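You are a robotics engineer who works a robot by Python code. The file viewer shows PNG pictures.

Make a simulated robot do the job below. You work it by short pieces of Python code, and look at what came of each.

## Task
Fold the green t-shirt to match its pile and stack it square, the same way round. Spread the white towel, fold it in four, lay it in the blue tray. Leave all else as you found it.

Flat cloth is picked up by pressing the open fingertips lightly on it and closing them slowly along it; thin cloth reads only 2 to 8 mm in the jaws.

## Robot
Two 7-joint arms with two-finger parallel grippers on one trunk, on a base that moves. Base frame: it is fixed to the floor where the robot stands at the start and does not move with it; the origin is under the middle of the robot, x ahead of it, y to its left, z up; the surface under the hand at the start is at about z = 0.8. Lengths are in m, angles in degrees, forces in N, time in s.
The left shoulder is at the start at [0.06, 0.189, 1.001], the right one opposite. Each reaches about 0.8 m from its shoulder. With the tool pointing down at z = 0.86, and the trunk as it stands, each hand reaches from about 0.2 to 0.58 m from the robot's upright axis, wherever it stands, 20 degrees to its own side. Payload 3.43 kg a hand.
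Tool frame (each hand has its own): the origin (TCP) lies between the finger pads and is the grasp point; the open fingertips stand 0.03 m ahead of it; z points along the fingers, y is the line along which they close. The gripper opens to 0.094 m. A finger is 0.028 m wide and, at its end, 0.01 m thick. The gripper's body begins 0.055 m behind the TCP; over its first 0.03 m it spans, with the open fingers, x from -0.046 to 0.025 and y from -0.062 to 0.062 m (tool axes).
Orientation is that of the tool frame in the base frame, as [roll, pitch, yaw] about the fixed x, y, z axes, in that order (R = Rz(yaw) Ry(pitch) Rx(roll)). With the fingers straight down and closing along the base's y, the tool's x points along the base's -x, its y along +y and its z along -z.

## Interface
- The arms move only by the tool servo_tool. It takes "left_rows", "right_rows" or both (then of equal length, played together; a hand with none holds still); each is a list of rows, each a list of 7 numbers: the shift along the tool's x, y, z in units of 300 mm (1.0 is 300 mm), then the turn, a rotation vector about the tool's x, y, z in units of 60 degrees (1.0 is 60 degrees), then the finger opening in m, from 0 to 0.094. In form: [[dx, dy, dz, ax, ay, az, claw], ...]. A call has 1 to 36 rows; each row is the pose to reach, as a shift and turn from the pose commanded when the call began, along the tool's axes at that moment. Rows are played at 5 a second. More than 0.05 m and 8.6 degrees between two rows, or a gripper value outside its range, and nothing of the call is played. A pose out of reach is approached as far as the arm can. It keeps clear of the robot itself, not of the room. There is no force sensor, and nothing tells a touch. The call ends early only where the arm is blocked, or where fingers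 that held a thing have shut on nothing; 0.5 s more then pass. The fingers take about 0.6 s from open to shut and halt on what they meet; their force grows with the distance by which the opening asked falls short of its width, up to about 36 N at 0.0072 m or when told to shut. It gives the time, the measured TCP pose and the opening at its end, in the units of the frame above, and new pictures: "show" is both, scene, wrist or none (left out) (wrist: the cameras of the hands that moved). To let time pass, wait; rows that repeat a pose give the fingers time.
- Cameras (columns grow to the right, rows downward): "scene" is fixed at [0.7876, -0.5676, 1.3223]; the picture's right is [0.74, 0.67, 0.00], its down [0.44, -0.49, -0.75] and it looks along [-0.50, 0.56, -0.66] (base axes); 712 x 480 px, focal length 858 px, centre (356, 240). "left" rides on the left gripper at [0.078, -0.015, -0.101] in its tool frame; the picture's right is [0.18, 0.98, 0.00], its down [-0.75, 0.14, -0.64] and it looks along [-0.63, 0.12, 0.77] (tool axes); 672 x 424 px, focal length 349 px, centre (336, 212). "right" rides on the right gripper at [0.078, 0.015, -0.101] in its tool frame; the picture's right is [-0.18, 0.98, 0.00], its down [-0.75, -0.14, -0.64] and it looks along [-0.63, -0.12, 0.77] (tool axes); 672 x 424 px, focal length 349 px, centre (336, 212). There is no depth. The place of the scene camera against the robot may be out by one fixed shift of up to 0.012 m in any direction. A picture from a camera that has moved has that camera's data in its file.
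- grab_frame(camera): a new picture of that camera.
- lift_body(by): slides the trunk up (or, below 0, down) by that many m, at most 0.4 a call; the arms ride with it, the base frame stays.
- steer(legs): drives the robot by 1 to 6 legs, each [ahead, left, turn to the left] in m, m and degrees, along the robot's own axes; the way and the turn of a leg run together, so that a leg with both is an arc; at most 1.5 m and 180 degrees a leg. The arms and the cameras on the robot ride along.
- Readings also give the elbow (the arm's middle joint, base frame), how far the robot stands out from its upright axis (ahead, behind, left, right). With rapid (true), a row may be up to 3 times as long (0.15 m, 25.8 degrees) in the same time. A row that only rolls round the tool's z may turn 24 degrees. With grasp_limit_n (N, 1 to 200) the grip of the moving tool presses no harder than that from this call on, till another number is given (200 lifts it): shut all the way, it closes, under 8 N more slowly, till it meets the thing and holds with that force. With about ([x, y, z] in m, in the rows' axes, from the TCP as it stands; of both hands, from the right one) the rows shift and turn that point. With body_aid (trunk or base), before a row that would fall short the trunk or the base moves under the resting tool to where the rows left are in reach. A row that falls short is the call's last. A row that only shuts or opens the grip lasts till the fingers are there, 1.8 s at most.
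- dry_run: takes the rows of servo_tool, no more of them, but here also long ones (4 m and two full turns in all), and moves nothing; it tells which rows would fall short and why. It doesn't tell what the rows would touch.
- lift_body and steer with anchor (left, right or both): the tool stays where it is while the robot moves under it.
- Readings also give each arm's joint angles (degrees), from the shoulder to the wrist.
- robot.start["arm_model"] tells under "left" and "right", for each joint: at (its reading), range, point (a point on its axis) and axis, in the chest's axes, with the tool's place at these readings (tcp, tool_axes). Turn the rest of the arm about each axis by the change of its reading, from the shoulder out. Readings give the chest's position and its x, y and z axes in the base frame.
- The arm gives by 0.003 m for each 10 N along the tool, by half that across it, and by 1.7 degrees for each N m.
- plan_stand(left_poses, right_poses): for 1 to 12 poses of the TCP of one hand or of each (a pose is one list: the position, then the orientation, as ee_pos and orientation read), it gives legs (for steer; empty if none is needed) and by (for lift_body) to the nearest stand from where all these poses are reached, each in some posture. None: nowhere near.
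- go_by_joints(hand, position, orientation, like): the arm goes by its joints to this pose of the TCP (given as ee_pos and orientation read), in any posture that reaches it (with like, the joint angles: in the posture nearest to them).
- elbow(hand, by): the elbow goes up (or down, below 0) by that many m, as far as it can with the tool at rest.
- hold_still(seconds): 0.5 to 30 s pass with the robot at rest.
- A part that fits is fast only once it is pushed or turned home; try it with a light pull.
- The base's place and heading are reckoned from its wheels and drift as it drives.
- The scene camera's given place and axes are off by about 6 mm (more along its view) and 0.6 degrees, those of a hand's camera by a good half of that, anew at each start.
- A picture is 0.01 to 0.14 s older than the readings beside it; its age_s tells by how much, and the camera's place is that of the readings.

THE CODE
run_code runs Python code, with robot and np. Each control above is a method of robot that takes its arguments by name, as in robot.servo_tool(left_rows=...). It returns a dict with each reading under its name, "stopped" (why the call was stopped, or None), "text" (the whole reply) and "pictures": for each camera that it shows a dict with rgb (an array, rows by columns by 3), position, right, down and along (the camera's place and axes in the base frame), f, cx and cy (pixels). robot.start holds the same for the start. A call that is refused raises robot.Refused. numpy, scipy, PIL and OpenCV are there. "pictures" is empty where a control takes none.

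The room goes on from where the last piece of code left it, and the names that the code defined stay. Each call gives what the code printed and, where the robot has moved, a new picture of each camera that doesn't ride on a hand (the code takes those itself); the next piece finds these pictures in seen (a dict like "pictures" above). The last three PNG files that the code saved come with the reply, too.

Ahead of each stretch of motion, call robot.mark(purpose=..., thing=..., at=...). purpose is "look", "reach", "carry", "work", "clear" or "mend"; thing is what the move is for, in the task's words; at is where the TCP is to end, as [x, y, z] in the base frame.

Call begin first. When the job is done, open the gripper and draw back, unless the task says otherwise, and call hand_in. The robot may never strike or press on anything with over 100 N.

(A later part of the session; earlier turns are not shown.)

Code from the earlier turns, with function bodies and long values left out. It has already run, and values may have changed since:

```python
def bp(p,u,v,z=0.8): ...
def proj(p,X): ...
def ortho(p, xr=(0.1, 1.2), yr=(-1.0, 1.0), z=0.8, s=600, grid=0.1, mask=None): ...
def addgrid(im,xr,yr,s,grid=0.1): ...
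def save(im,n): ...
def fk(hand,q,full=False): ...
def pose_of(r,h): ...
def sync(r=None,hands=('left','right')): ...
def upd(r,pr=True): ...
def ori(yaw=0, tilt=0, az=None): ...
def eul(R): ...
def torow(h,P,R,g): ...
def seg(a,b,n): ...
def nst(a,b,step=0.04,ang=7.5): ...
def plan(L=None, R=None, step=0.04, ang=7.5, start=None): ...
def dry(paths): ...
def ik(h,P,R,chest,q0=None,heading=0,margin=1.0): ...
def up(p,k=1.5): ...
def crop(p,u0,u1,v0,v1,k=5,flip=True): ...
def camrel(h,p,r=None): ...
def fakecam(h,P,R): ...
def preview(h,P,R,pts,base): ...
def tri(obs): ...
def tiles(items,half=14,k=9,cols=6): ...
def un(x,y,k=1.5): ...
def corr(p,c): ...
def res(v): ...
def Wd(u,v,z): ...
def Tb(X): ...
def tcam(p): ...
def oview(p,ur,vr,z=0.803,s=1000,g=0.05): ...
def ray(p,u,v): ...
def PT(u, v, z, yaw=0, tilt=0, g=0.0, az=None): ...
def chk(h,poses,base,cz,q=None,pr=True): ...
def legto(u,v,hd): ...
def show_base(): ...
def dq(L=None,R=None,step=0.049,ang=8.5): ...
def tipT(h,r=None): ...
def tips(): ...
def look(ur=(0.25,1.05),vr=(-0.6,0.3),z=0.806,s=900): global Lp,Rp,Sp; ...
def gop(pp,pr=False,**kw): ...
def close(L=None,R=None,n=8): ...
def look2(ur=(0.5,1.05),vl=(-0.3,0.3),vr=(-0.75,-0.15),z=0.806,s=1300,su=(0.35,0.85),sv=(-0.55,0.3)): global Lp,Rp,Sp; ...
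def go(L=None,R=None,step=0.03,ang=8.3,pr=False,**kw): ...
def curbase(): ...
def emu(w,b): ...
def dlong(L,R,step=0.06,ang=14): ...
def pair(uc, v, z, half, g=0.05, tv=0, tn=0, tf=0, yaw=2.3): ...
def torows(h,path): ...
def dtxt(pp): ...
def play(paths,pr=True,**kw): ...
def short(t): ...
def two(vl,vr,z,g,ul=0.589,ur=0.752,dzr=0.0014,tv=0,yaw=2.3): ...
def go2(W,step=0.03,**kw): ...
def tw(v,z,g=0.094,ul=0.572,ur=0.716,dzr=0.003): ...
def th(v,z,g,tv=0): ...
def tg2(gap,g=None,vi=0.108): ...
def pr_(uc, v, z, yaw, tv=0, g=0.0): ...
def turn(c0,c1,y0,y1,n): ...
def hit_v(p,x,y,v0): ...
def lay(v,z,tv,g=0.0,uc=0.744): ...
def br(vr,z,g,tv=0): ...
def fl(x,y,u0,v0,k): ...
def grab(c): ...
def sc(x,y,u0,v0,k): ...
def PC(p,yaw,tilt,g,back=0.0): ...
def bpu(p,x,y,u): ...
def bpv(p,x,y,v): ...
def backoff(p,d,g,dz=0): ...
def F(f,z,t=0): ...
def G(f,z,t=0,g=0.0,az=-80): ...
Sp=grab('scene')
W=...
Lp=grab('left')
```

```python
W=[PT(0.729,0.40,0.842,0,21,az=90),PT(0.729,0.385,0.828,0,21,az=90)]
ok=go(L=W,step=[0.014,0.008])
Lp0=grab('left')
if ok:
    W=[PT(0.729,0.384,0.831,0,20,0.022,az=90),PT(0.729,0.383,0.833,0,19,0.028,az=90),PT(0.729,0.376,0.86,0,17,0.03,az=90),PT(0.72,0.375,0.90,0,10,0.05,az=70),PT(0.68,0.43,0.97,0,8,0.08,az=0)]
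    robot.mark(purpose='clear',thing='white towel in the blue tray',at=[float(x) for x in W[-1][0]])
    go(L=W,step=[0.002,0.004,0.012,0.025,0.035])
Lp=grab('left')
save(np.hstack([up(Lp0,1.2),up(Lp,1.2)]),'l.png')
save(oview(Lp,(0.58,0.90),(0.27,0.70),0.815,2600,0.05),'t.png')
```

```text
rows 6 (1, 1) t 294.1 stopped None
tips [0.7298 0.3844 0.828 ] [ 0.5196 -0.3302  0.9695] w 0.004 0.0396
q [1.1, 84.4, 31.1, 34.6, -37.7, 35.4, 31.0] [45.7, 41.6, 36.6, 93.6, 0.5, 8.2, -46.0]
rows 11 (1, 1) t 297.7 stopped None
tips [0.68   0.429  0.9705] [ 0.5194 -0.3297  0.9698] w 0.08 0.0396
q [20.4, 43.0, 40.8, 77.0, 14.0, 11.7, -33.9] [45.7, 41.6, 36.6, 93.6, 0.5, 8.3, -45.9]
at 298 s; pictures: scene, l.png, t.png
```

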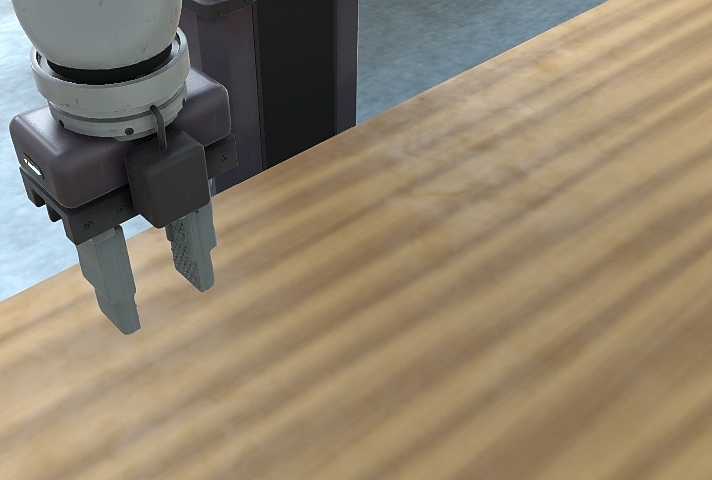

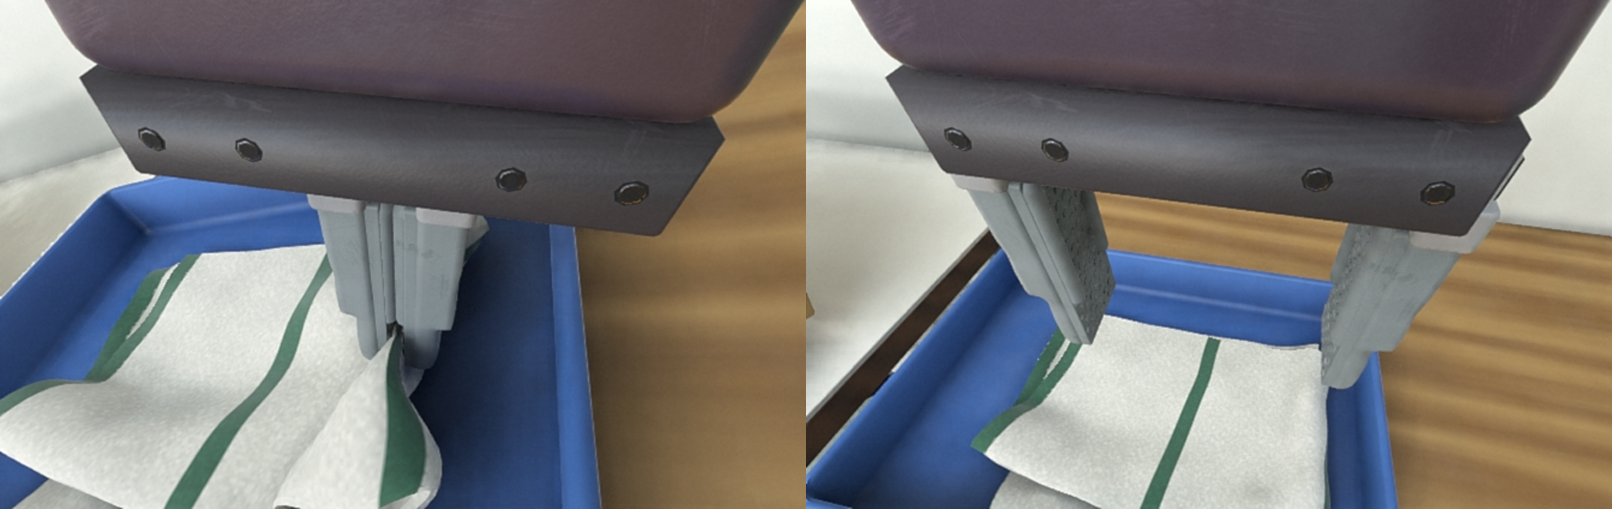

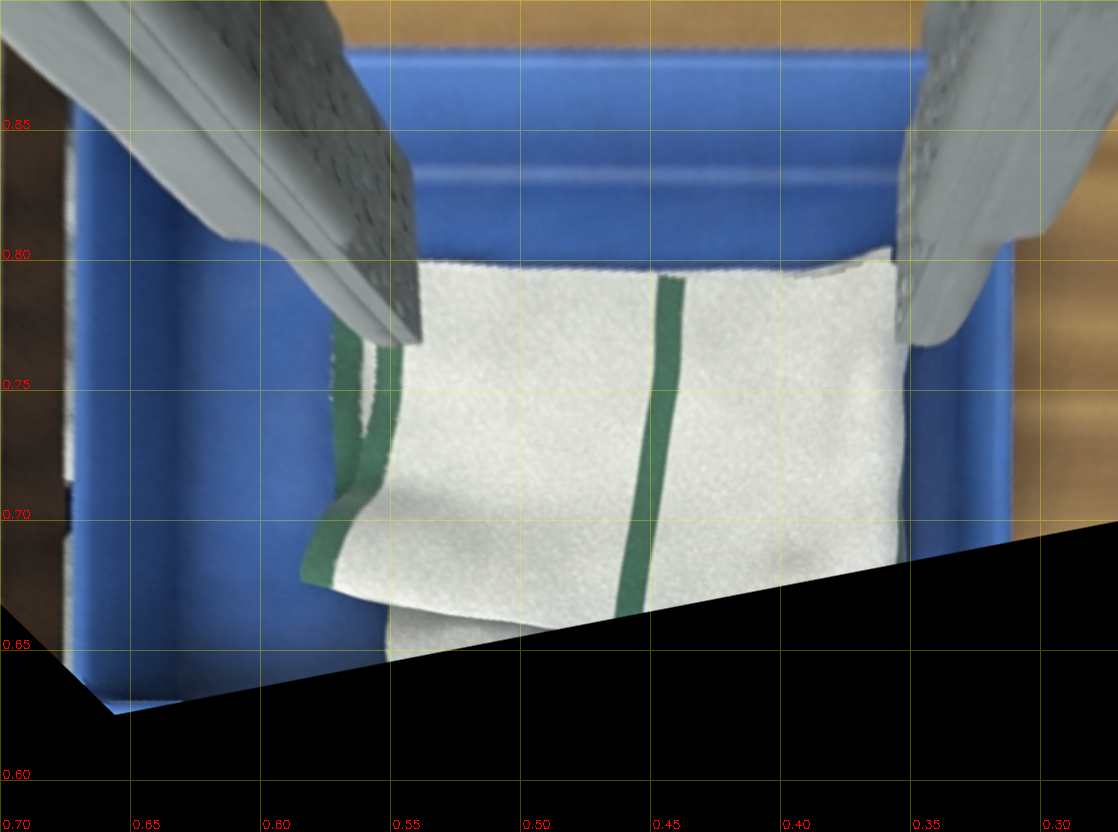

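```python
W=[PT(0.585,0.45,1.0,0,6,0.094,az=0)]
robot.mark(purpose='clear',thing='white towel in the blue tray',at=[float(x) for x in W[-1][0]])
go(L=W,step=0.035)
Lp2=grab('left');Rp=grab('right')
save(up(Lp2,2),'l.png')
save(np.hstack([oview(Lp2,(0.58,0.88),(0.29,0.68),0.815,2200,0.05),oview(Lp2,(0.58,0.88),(0.29,0.68),0.853,2200,0.05)]),'t.png')
save(up(Rp,2),'r.png')
```

```text
rows 3 (1, 1) t 298.8 stopped None
tips [0.5848 0.4492 1.0006] [ 0.5192 -0.3297  0.9699] w 0.094 0.0396
q [29.3, 23.9, 55.4, 87.6, 22.8, 8.2, -51.9] [45.6, 41.7, 36.5, 93.5, 0.3, 8.4, -45.6]
at 299 s; pictures: scene, l.png, t.png, r.png
```

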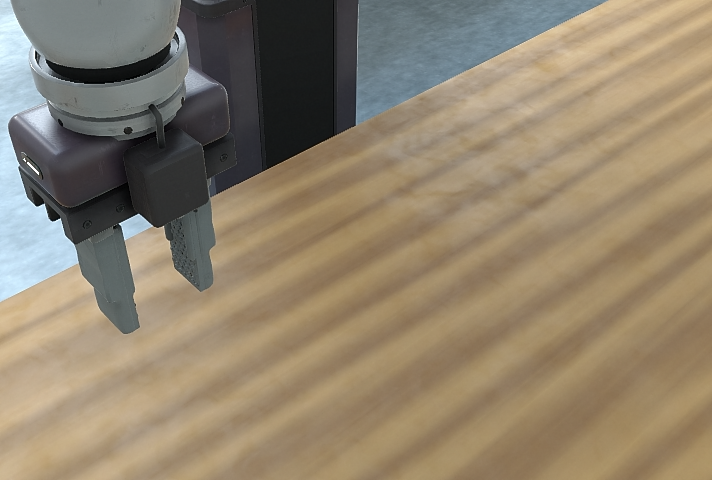

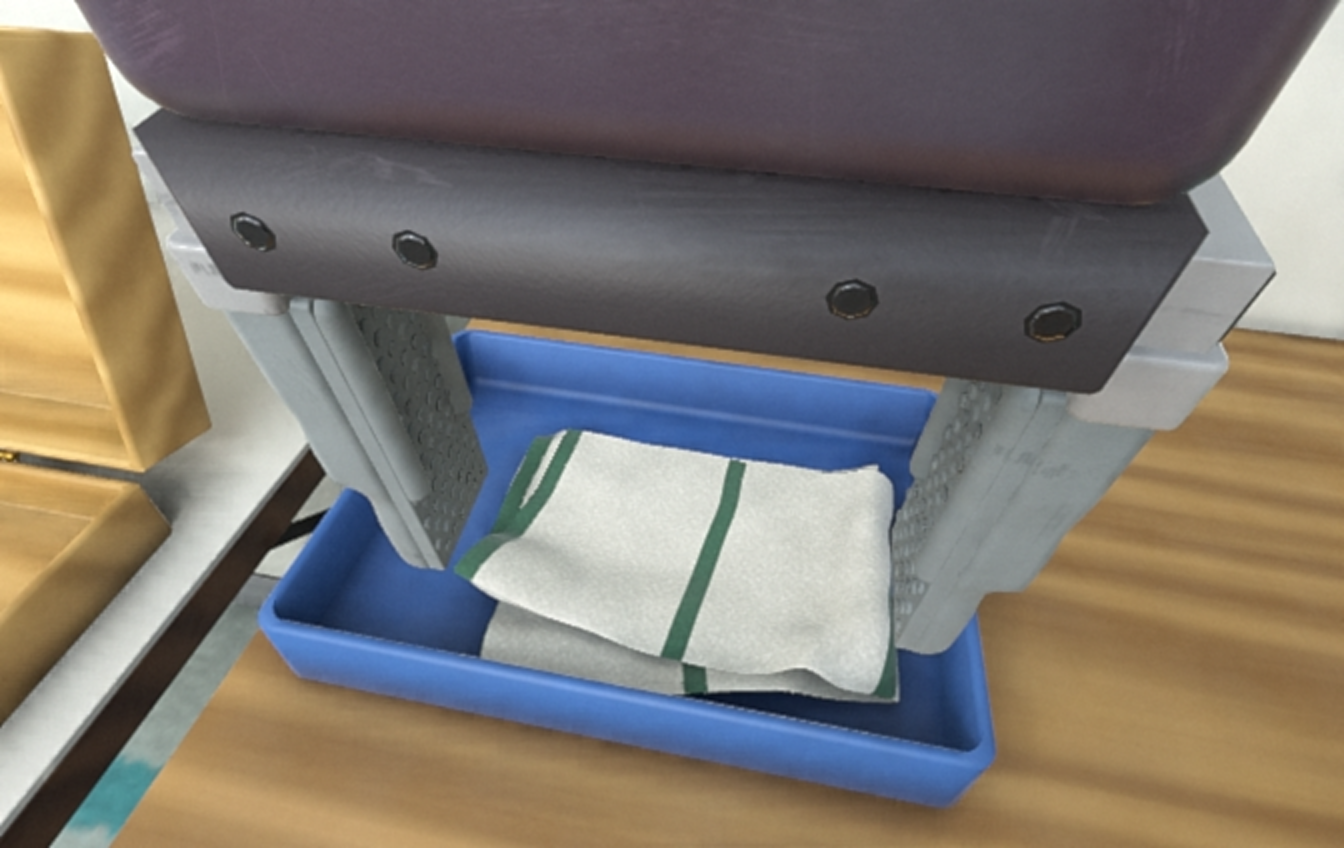

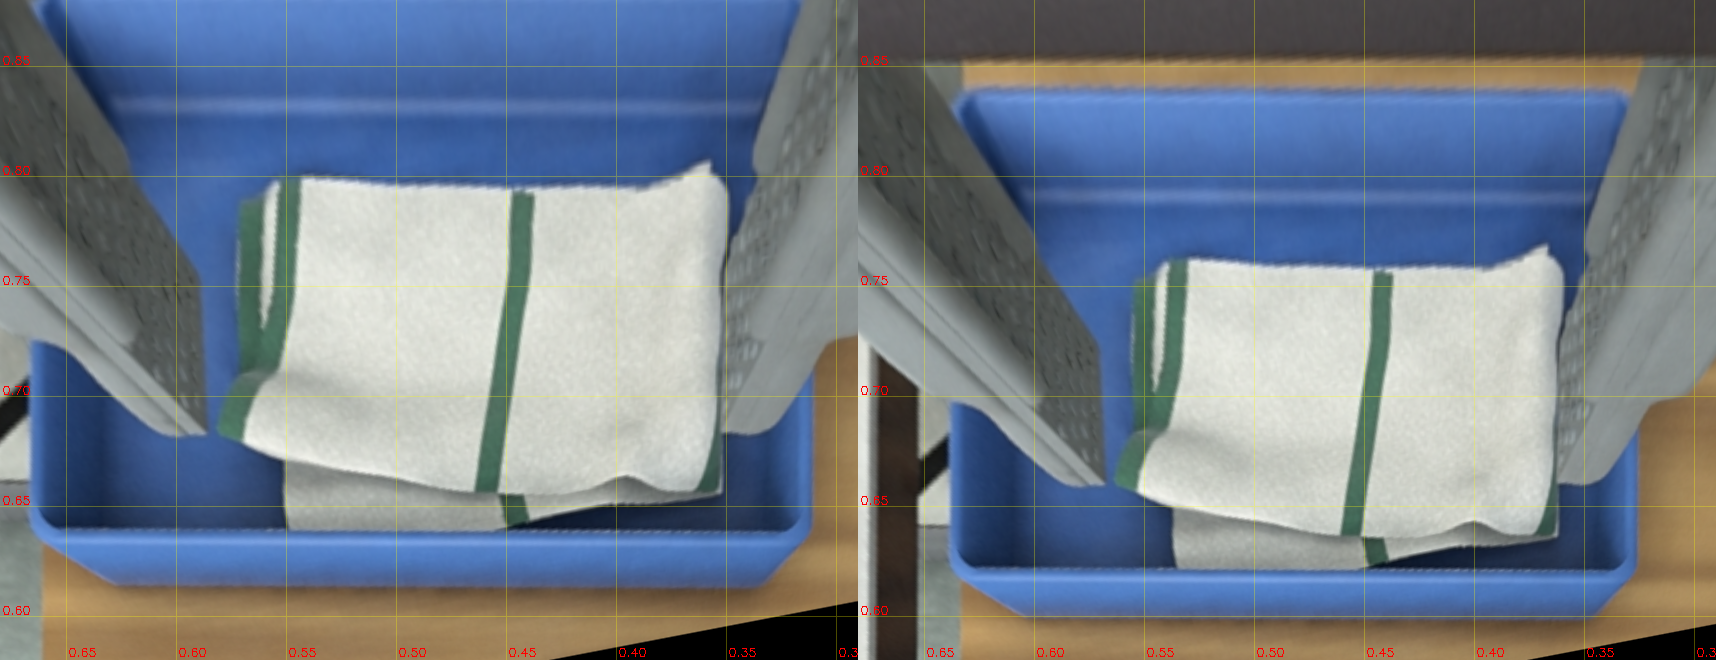

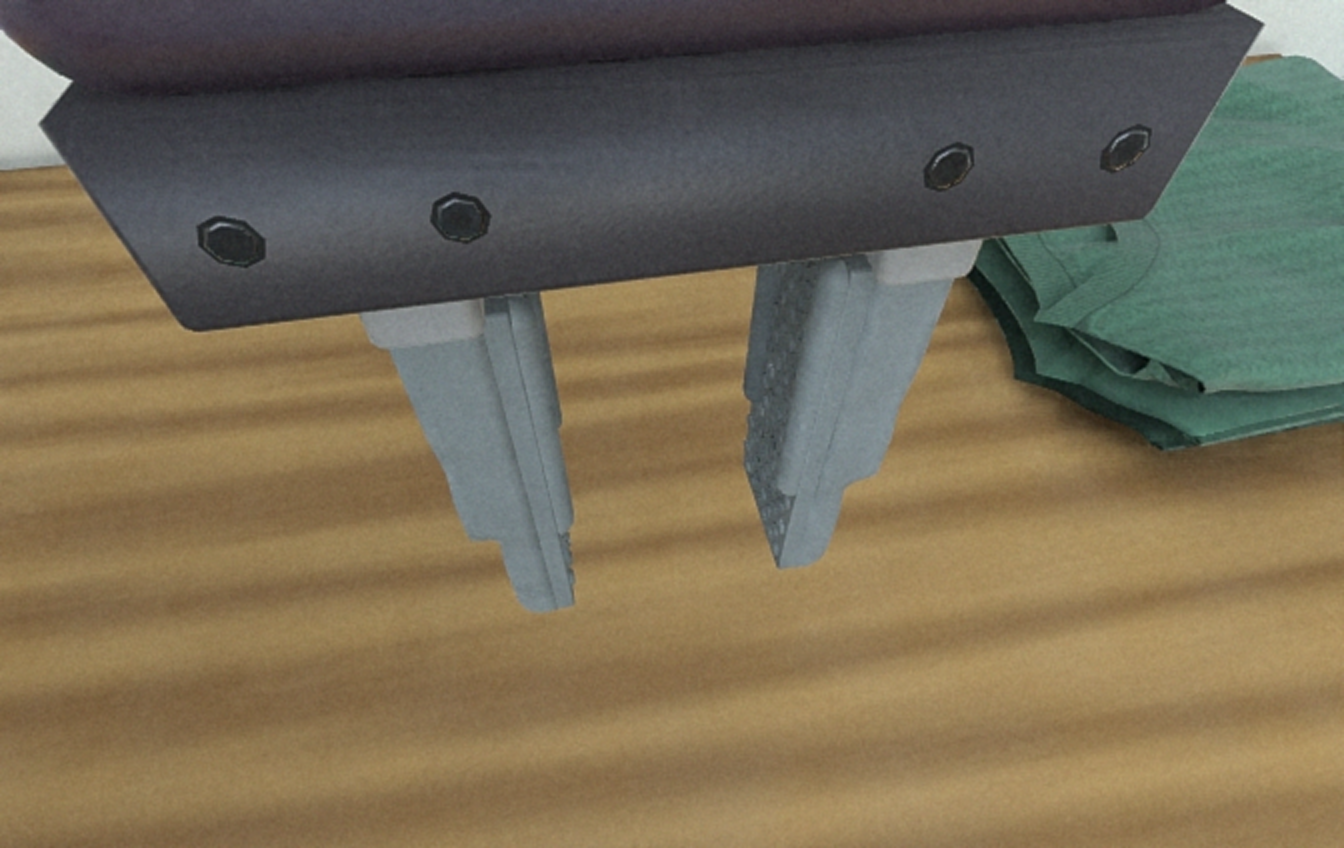

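```python
save(crop(Lp,110,460,230,424,4),'l.png'); save(crop(Lp2,200,480,190,380,5),'r.png')
print(Tb(Lp['position']),Tb(Lp2['position']),Tb(Lp0['position']))
save(crop(Lp0,0,400,160,424,3.5),'s.png')
```

```text
[0.5846 0.4138 1.0957] [0.4934 0.4346 1.1285] [0.6533 0.3227 0.9506]
at 299 s; pictures: l.png, r.png, s.png
```

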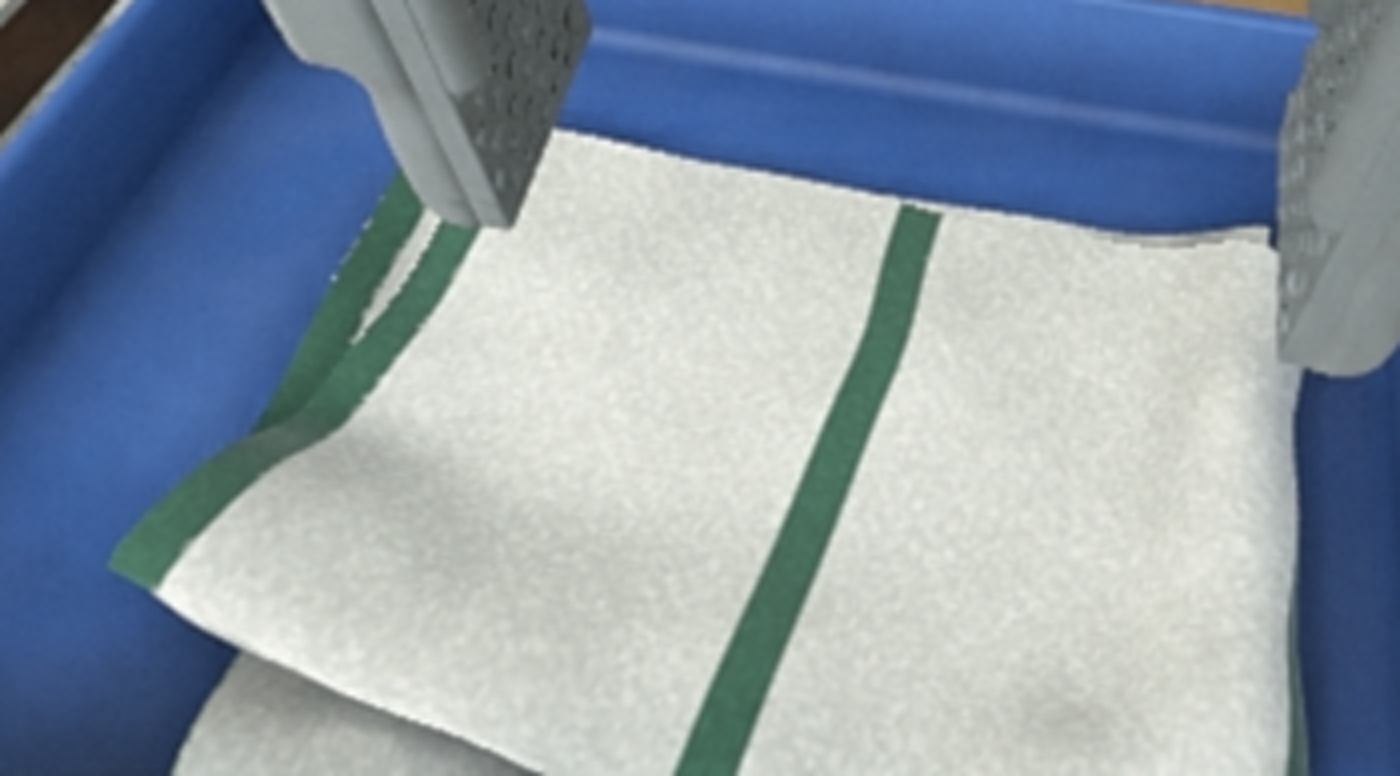

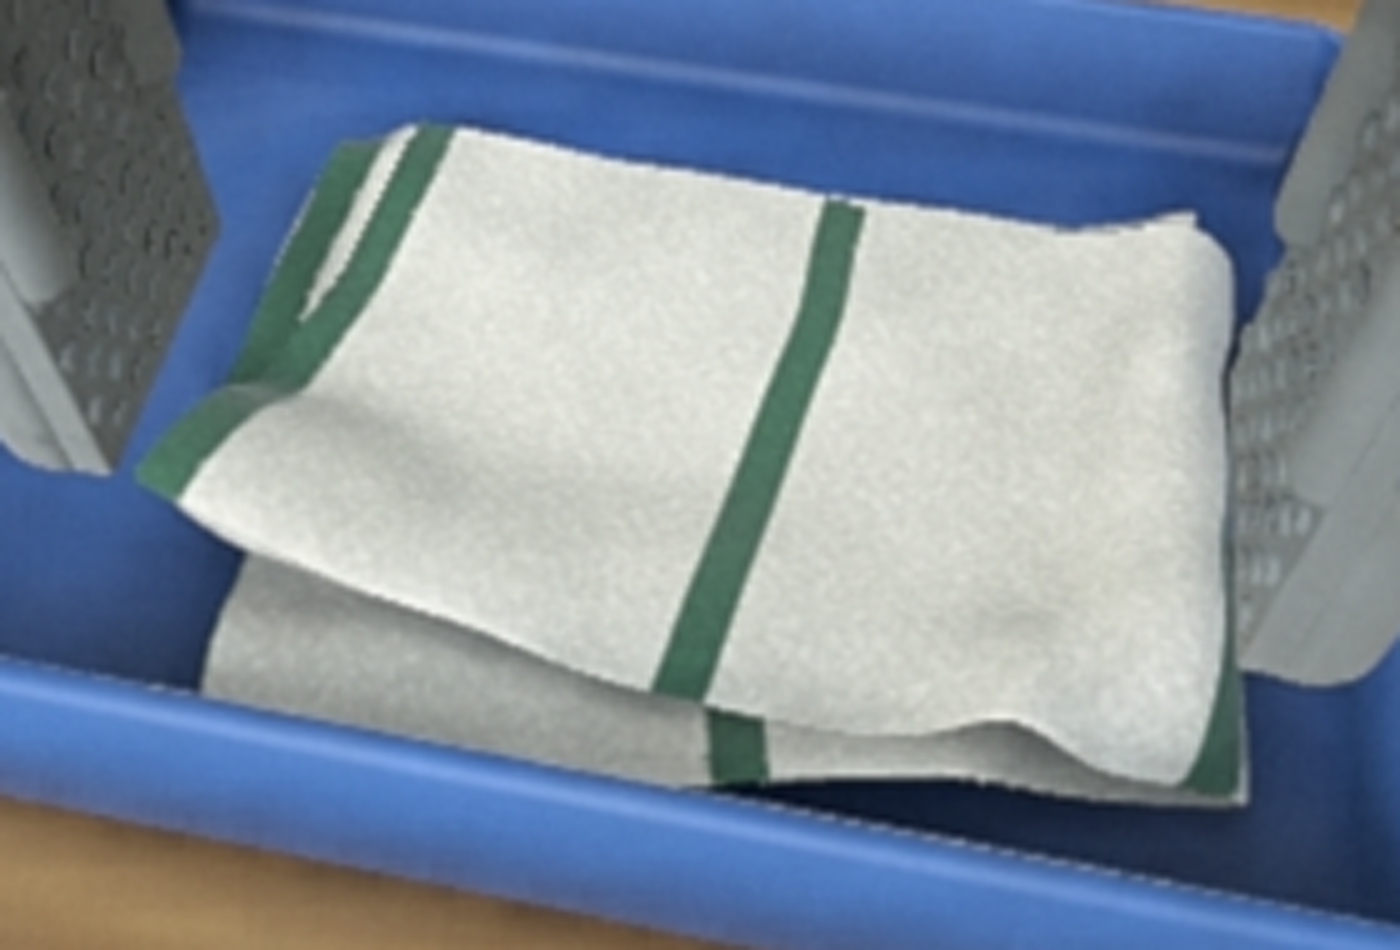

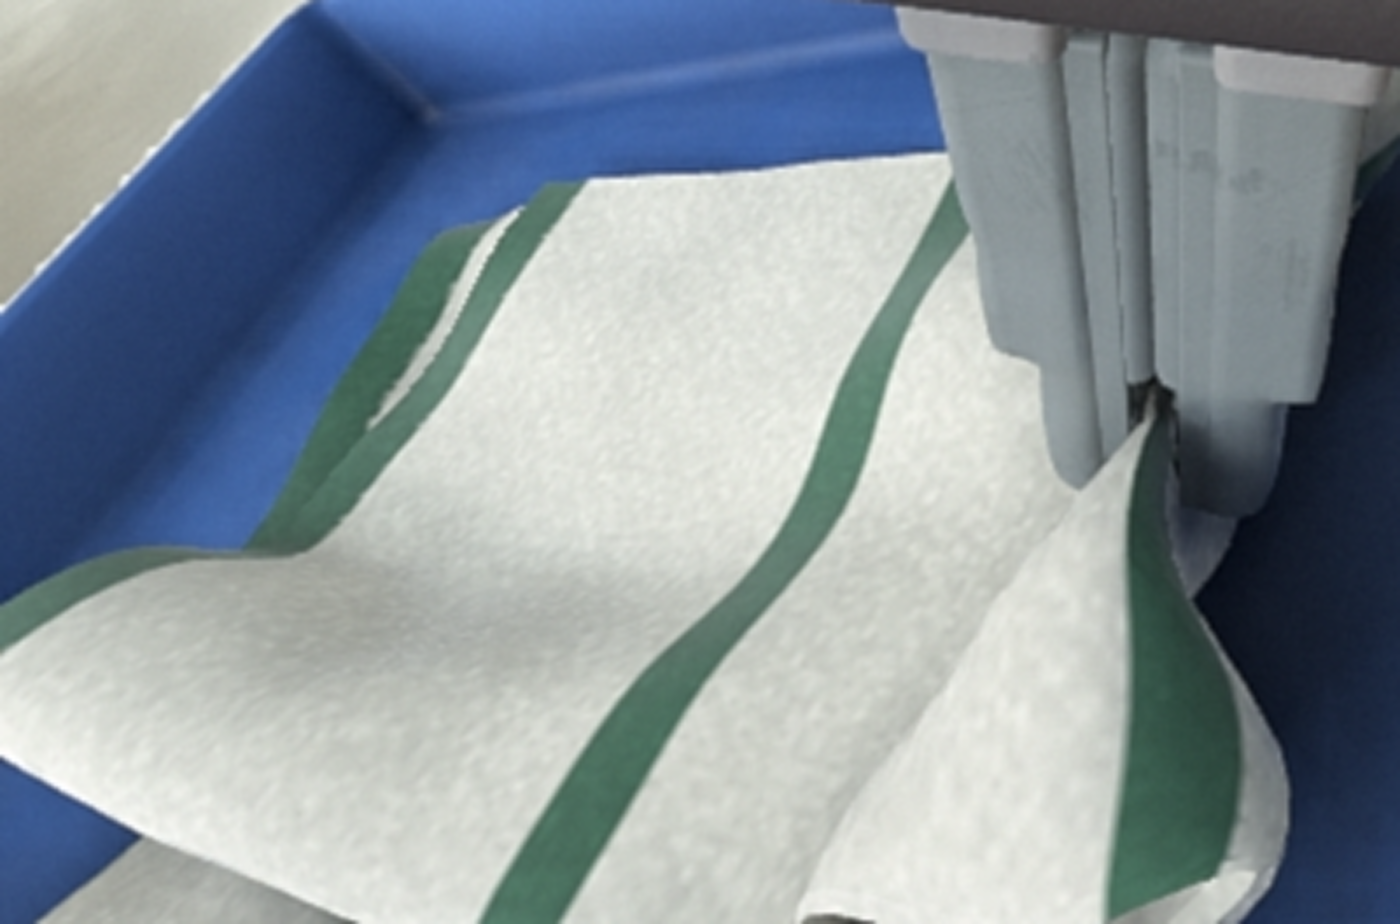

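```python
pts={'top near corner':((110,566),(135,478)),'top near stripe in':((155,591),(180,499)),'stripe far':((922,210),(845,204)),'inner crease far':((1267,228),(1195,213)),'white sliver end':((352,343),(303,320))}
for nm,(a,b) in pts.items():
    X,e=tri([(Lp,*fl(a[0],a[1],110,230,4)),(Lp2,*fl(b[0],b[1],200,190,5))]); print(nm,Tb(X).round(4),e)
for nm,b in {'bottom stripe near':(738,785),'bottom at rim':(203,690),'crease near bottom':(1247,803),'top far corner':(420,125),'3rd far corner':(340,145),'top stripe near':(678,695)}.items():
    print(nm,[Tb(bp(Lp2,*fl(b[0],b[1],200,190,5),z)).round(3) for z in(0.812,0.825,0.84)])
```

```text
top near corner [0.6692 0.57   0.8375] [array([0. , 0.1]), array([-0. , -0.1])]
top near stripe in [0.667  0.56   0.8365] [array([-0., -0.]), array([ 0., -0.])]
stripe far [0.7972 0.4421 0.8095] [array([0.2, 0.1]), array([-0.1, -0.1])]
inner crease far [0.7976 0.3592 0.8238] [array([-0.1, -0.1]), array([0.1, 0. ])]
white sliver end [0.7327 0.5614 0.8126] [array([-0.2, -0.2]), array([0.1, 0.1])]
bottom stripe near [array([0.643, 0.445, 0.812]), array([0.637, 0.444, 0.825]), array([0.629, 0.444, 0.84 ])]
bottom at rim [array([0.642, 0.55 , 0.812]), array([0.635, 0.545, 0.825]), array([0.628, 0.539, 0.84 ])]
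crease near bottom [array([0.657, 0.351, 0.812]), array([0.651, 0.354, 0.825]), array([0.643, 0.358, 0.84 ])]
top far corner [array([0.801, 0.554, 0.812]), array([0.788, 0.549, 0.825]), array([0.774, 0.543, 0.84 ])]
3rd far corner [array([0.79 , 0.571, 0.812]), array([0.777, 0.566, 0.825]), array([0.763, 0.559, 0.84 ])]
top stripe near [array([0.658, 0.459, 0.812]), array([0.651, 0.458, 0.825]), array([0.644, 0.457, 0.84 ])]
at 299 s; pictures: none, as the robot has not moved
```

```python
W=[PT(0.64,0.52,0.95,-45,3,0.07,az=0),PT(0.683,0.562,0.885,-90,0,0.055)]
robot.mark(purpose='mend',thing='square the upper half of the white towel',at=[float(x) for x in PT(0.683,0.562,0.82,-90,0,0.055)[0]])
go(L=W,step=0.035)
Lp3=grab('left')
save(up(Lp3,2),'l.png')
save(oview(Lp3,(0.60,0.86),(0.33,0.65),0.815,3200,0.02),'t.png')
```

```text
rows 12 (1, 1) t 302.2 stopped None
tips [0.6835 0.5618 0.885 ] [ 0.5197 -0.3292  0.9699] w 0.0548 0.0396
q [33.7, 74.9, 28.8, 40.6, 0.2, 35.3, -124.0] [45.7, 41.6, 36.6, 93.6, 0.5, 8.3, -45.9]
at 302 s; pictures: scene, l.png, t.png
```

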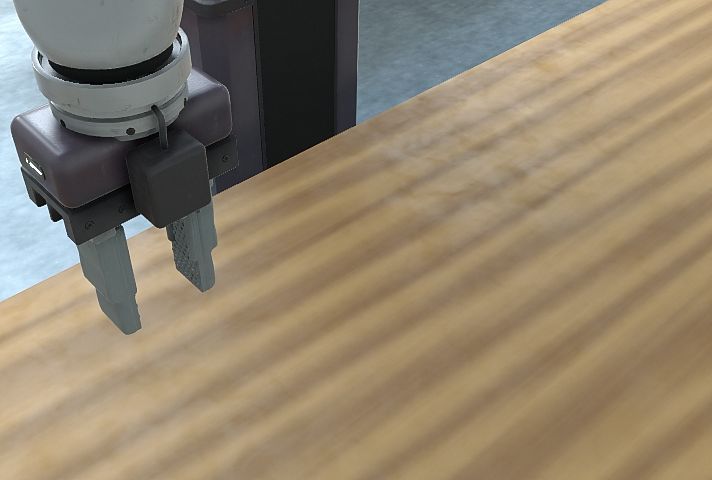

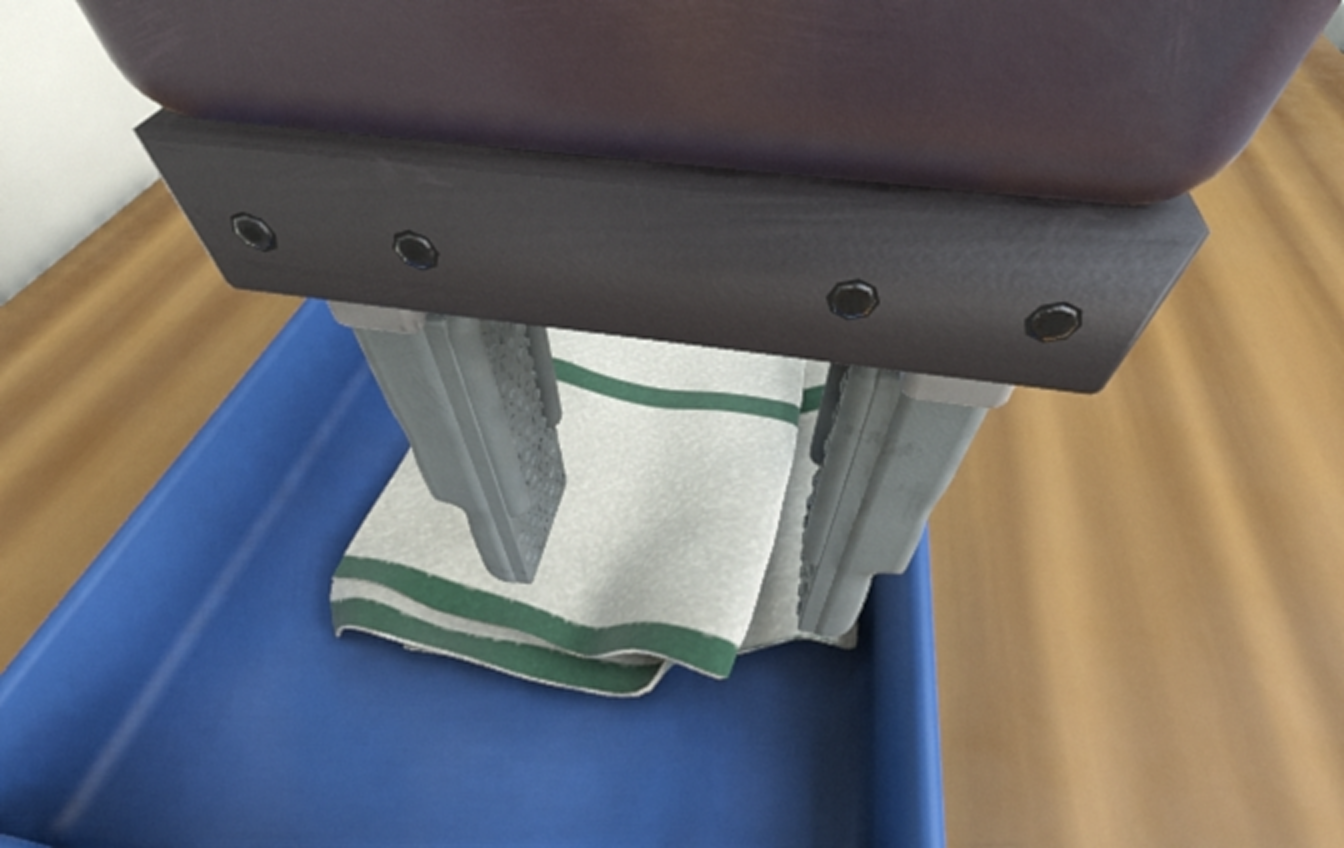

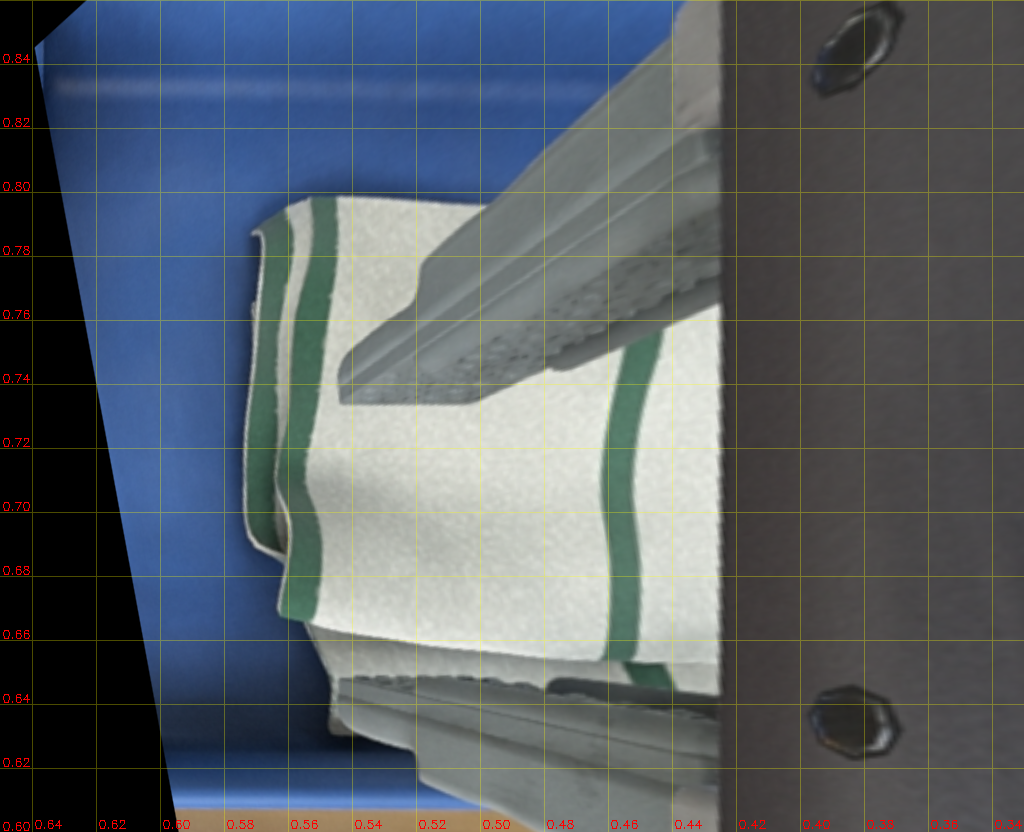

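```python
L0=PT(0.681,0.564,0.82,-90,0,0.05)
ok=go(L=[PT(0.681,0.564,0.845,-90,0,0.05),L0],step=[0.022,0.01])
La=grab('left')
if ok: close(L=PT(0.678,0.564,0.82,-90,0,0.0),n=6)
Lb=grab('left')
save(np.hstack([crop(La,160,480,190,424,2.6),crop(Lb,160,480,190,424,2.6)]),'l.png')
```

```text
rows 5 (1, 1) t 303.6 stopped None
tips [0.6817 0.5627 0.82  ] [ 0.5197 -0.3291  0.97  ] w 0.0498 0.0396
q [33.8, 93.4, 19.6, 29.0, 0.1, 38.0, -124.1] [45.7, 41.6, 36.6, 93.6, 0.5, 8.3, -45.9]
tips [0.6786 0.5636 0.8207] [ 0.5196 -0.3292  0.9699] w 0.012 0.0396
at 307 s; pictures: scene, l.png
```

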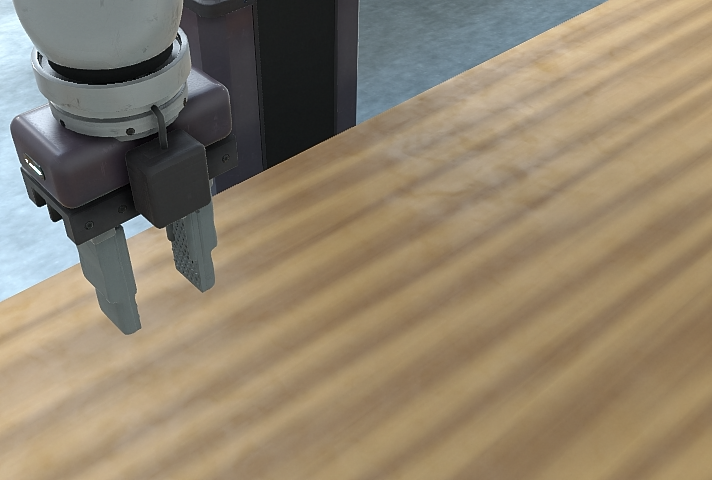

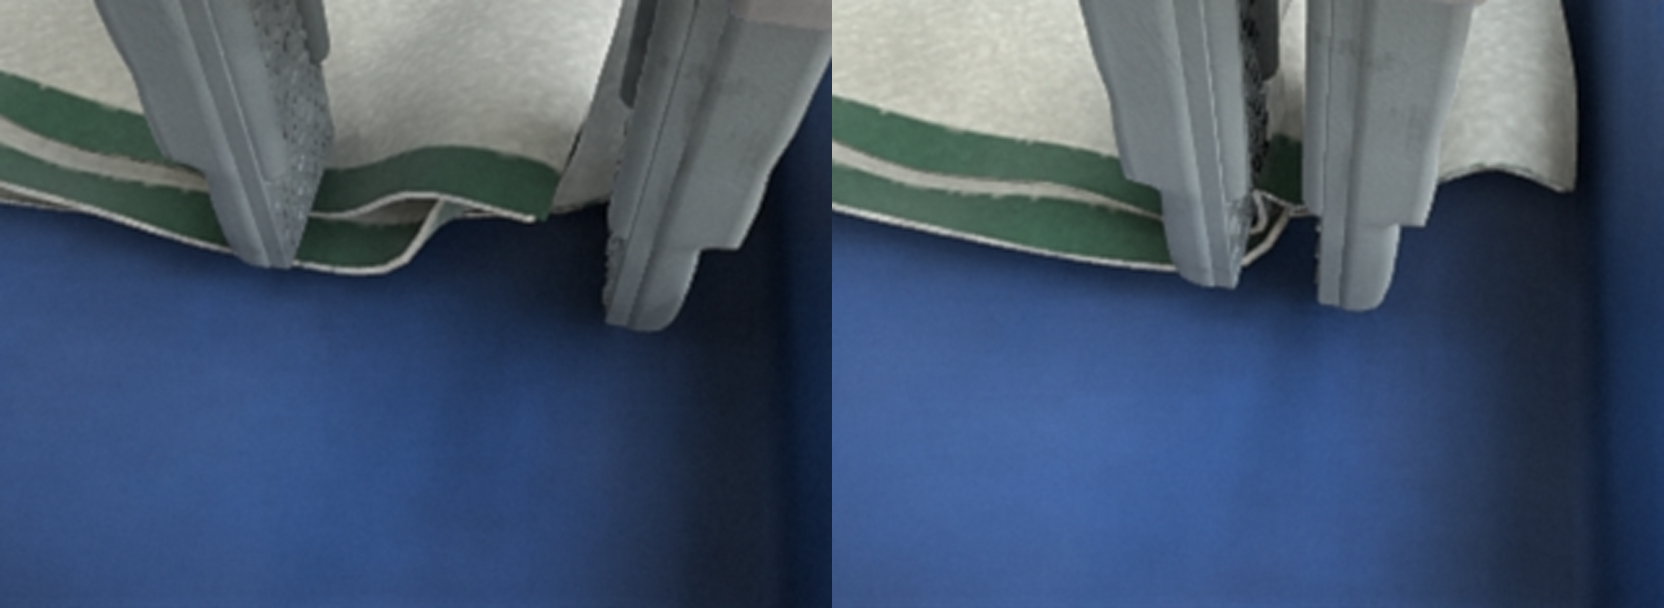

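```python
W=[PT(0.674,0.563,0.832,-90,0,0.0),PT(0.649,0.555,0.833,-90,0,0.0)]
robot.mark(purpose='mend',thing='square the upper half of the white towel',at=[float(x) for x in W[-1][0]])
go(L=W,step=[0.007,0.007])
Lb=grab('left')
save(up(Lb,2),'l.png')
save(oview(Lb,(0.60,0.86),(0.40,0.65),0.815,3200,0.02),'t.png')
```

```text
rows 6 (1, 1) t 308.2 stopped None
tips [0.6498 0.5544 0.8332] [ 0.5195 -0.3292  0.9699] w 0.012 0.0396
q [35.3, 80.1, 31.1, 39.8, 0.5, 28.8, -126.1] [45.7, 41.6, 36.6, 93.6, 0.5, 8.3, -45.9]
at 308 s; pictures: scene, l.png, t.png
```

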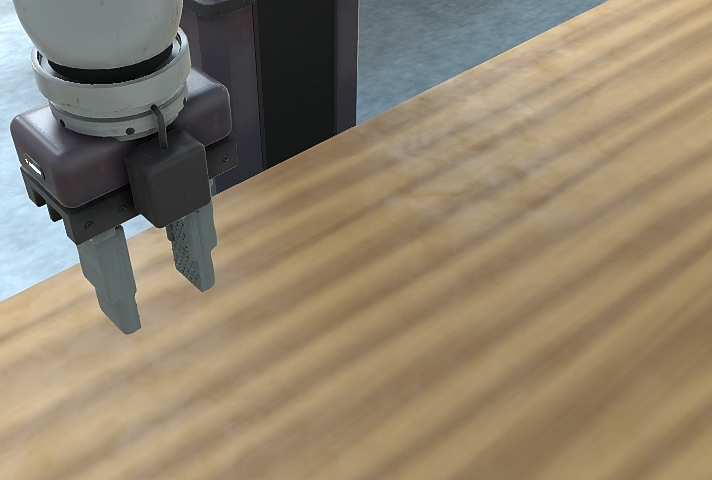

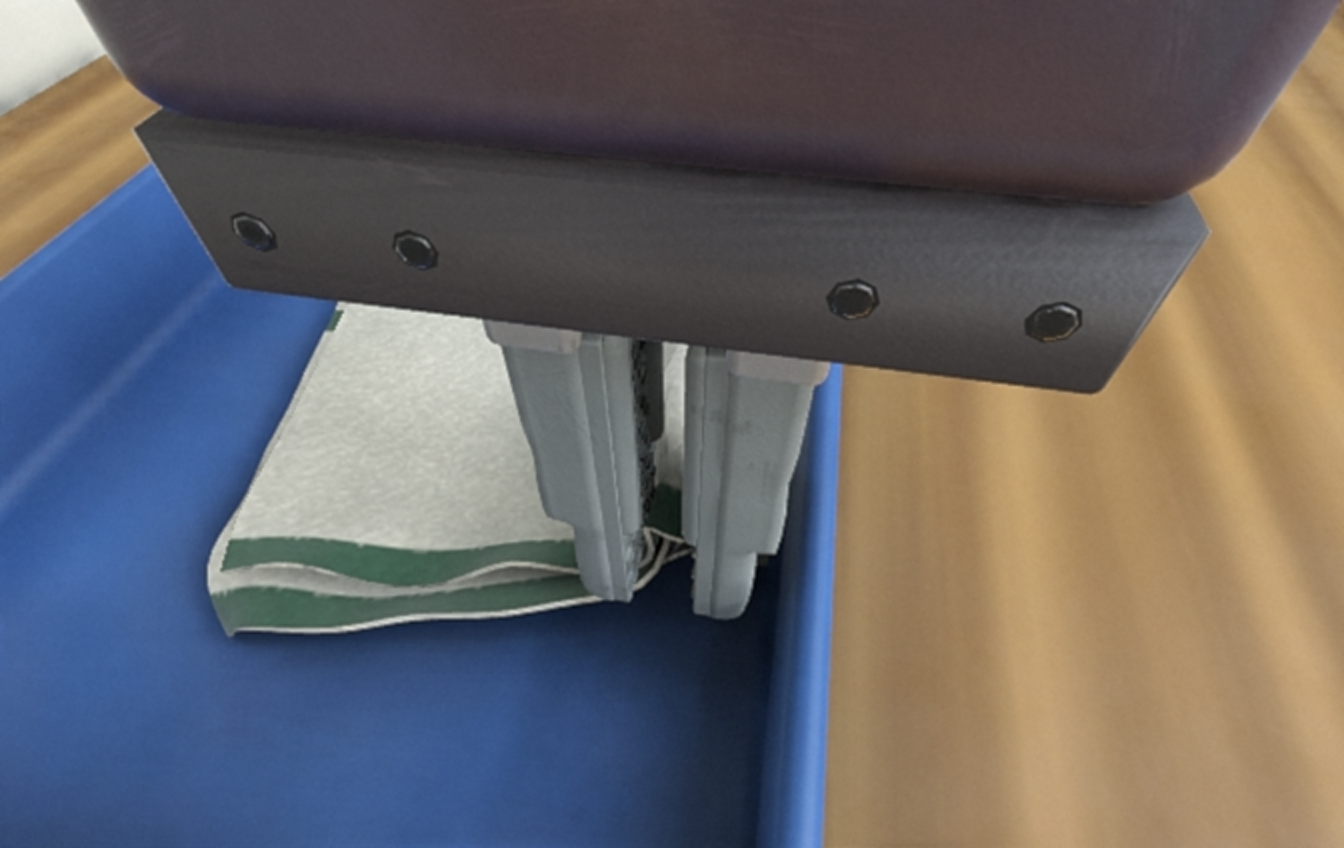

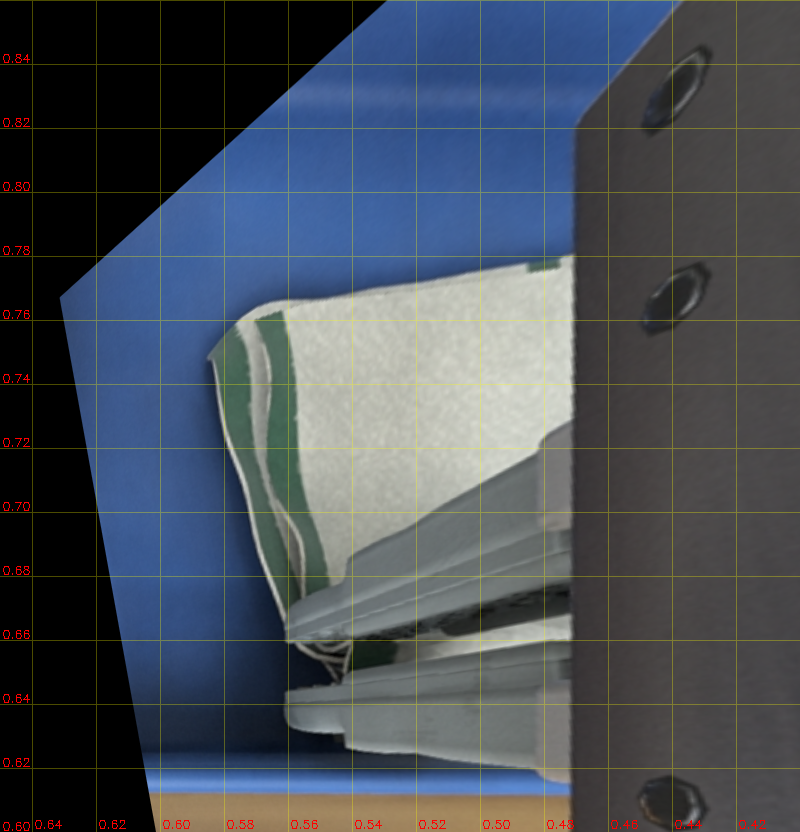

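```python
W=[PT(0.658,0.555,0.833,-90,0,0.028),PT(0.661,0.555,0.835,-90,0,0.034),PT(0.663,0.555,0.875,-90,0,0.036),PT(0.68,0.535,0.935,-90,0,0.08)]
robot.mark(purpose='clear',thing='white towel in the blue tray',at=[float(x) for x in W[-1][0]])
go(L=W,step=[0.003,0.003,0.014,0.03])
Lc=grab('left')
save(up(Lc,2),'l.png')
save(oview(Lc,(0.60,0.86),(0.33,0.65),0.815,3200,0.02),'t.png')
```

```text
rows 11 (1, 1) t 311.0 stopped None
tips [0.6802 0.5341 0.9355] [ 0.5196 -0.3292  0.9699] w 0.0798 0.0396
q [31.0, 60.6, 34.7, 51.9, 0.1, 32.9, -121.4] [45.7, 41.6, 36.6, 93.6, 0.5, 8.3, -45.9]
at 311 s; pictures: scene, l.png, t.png
```

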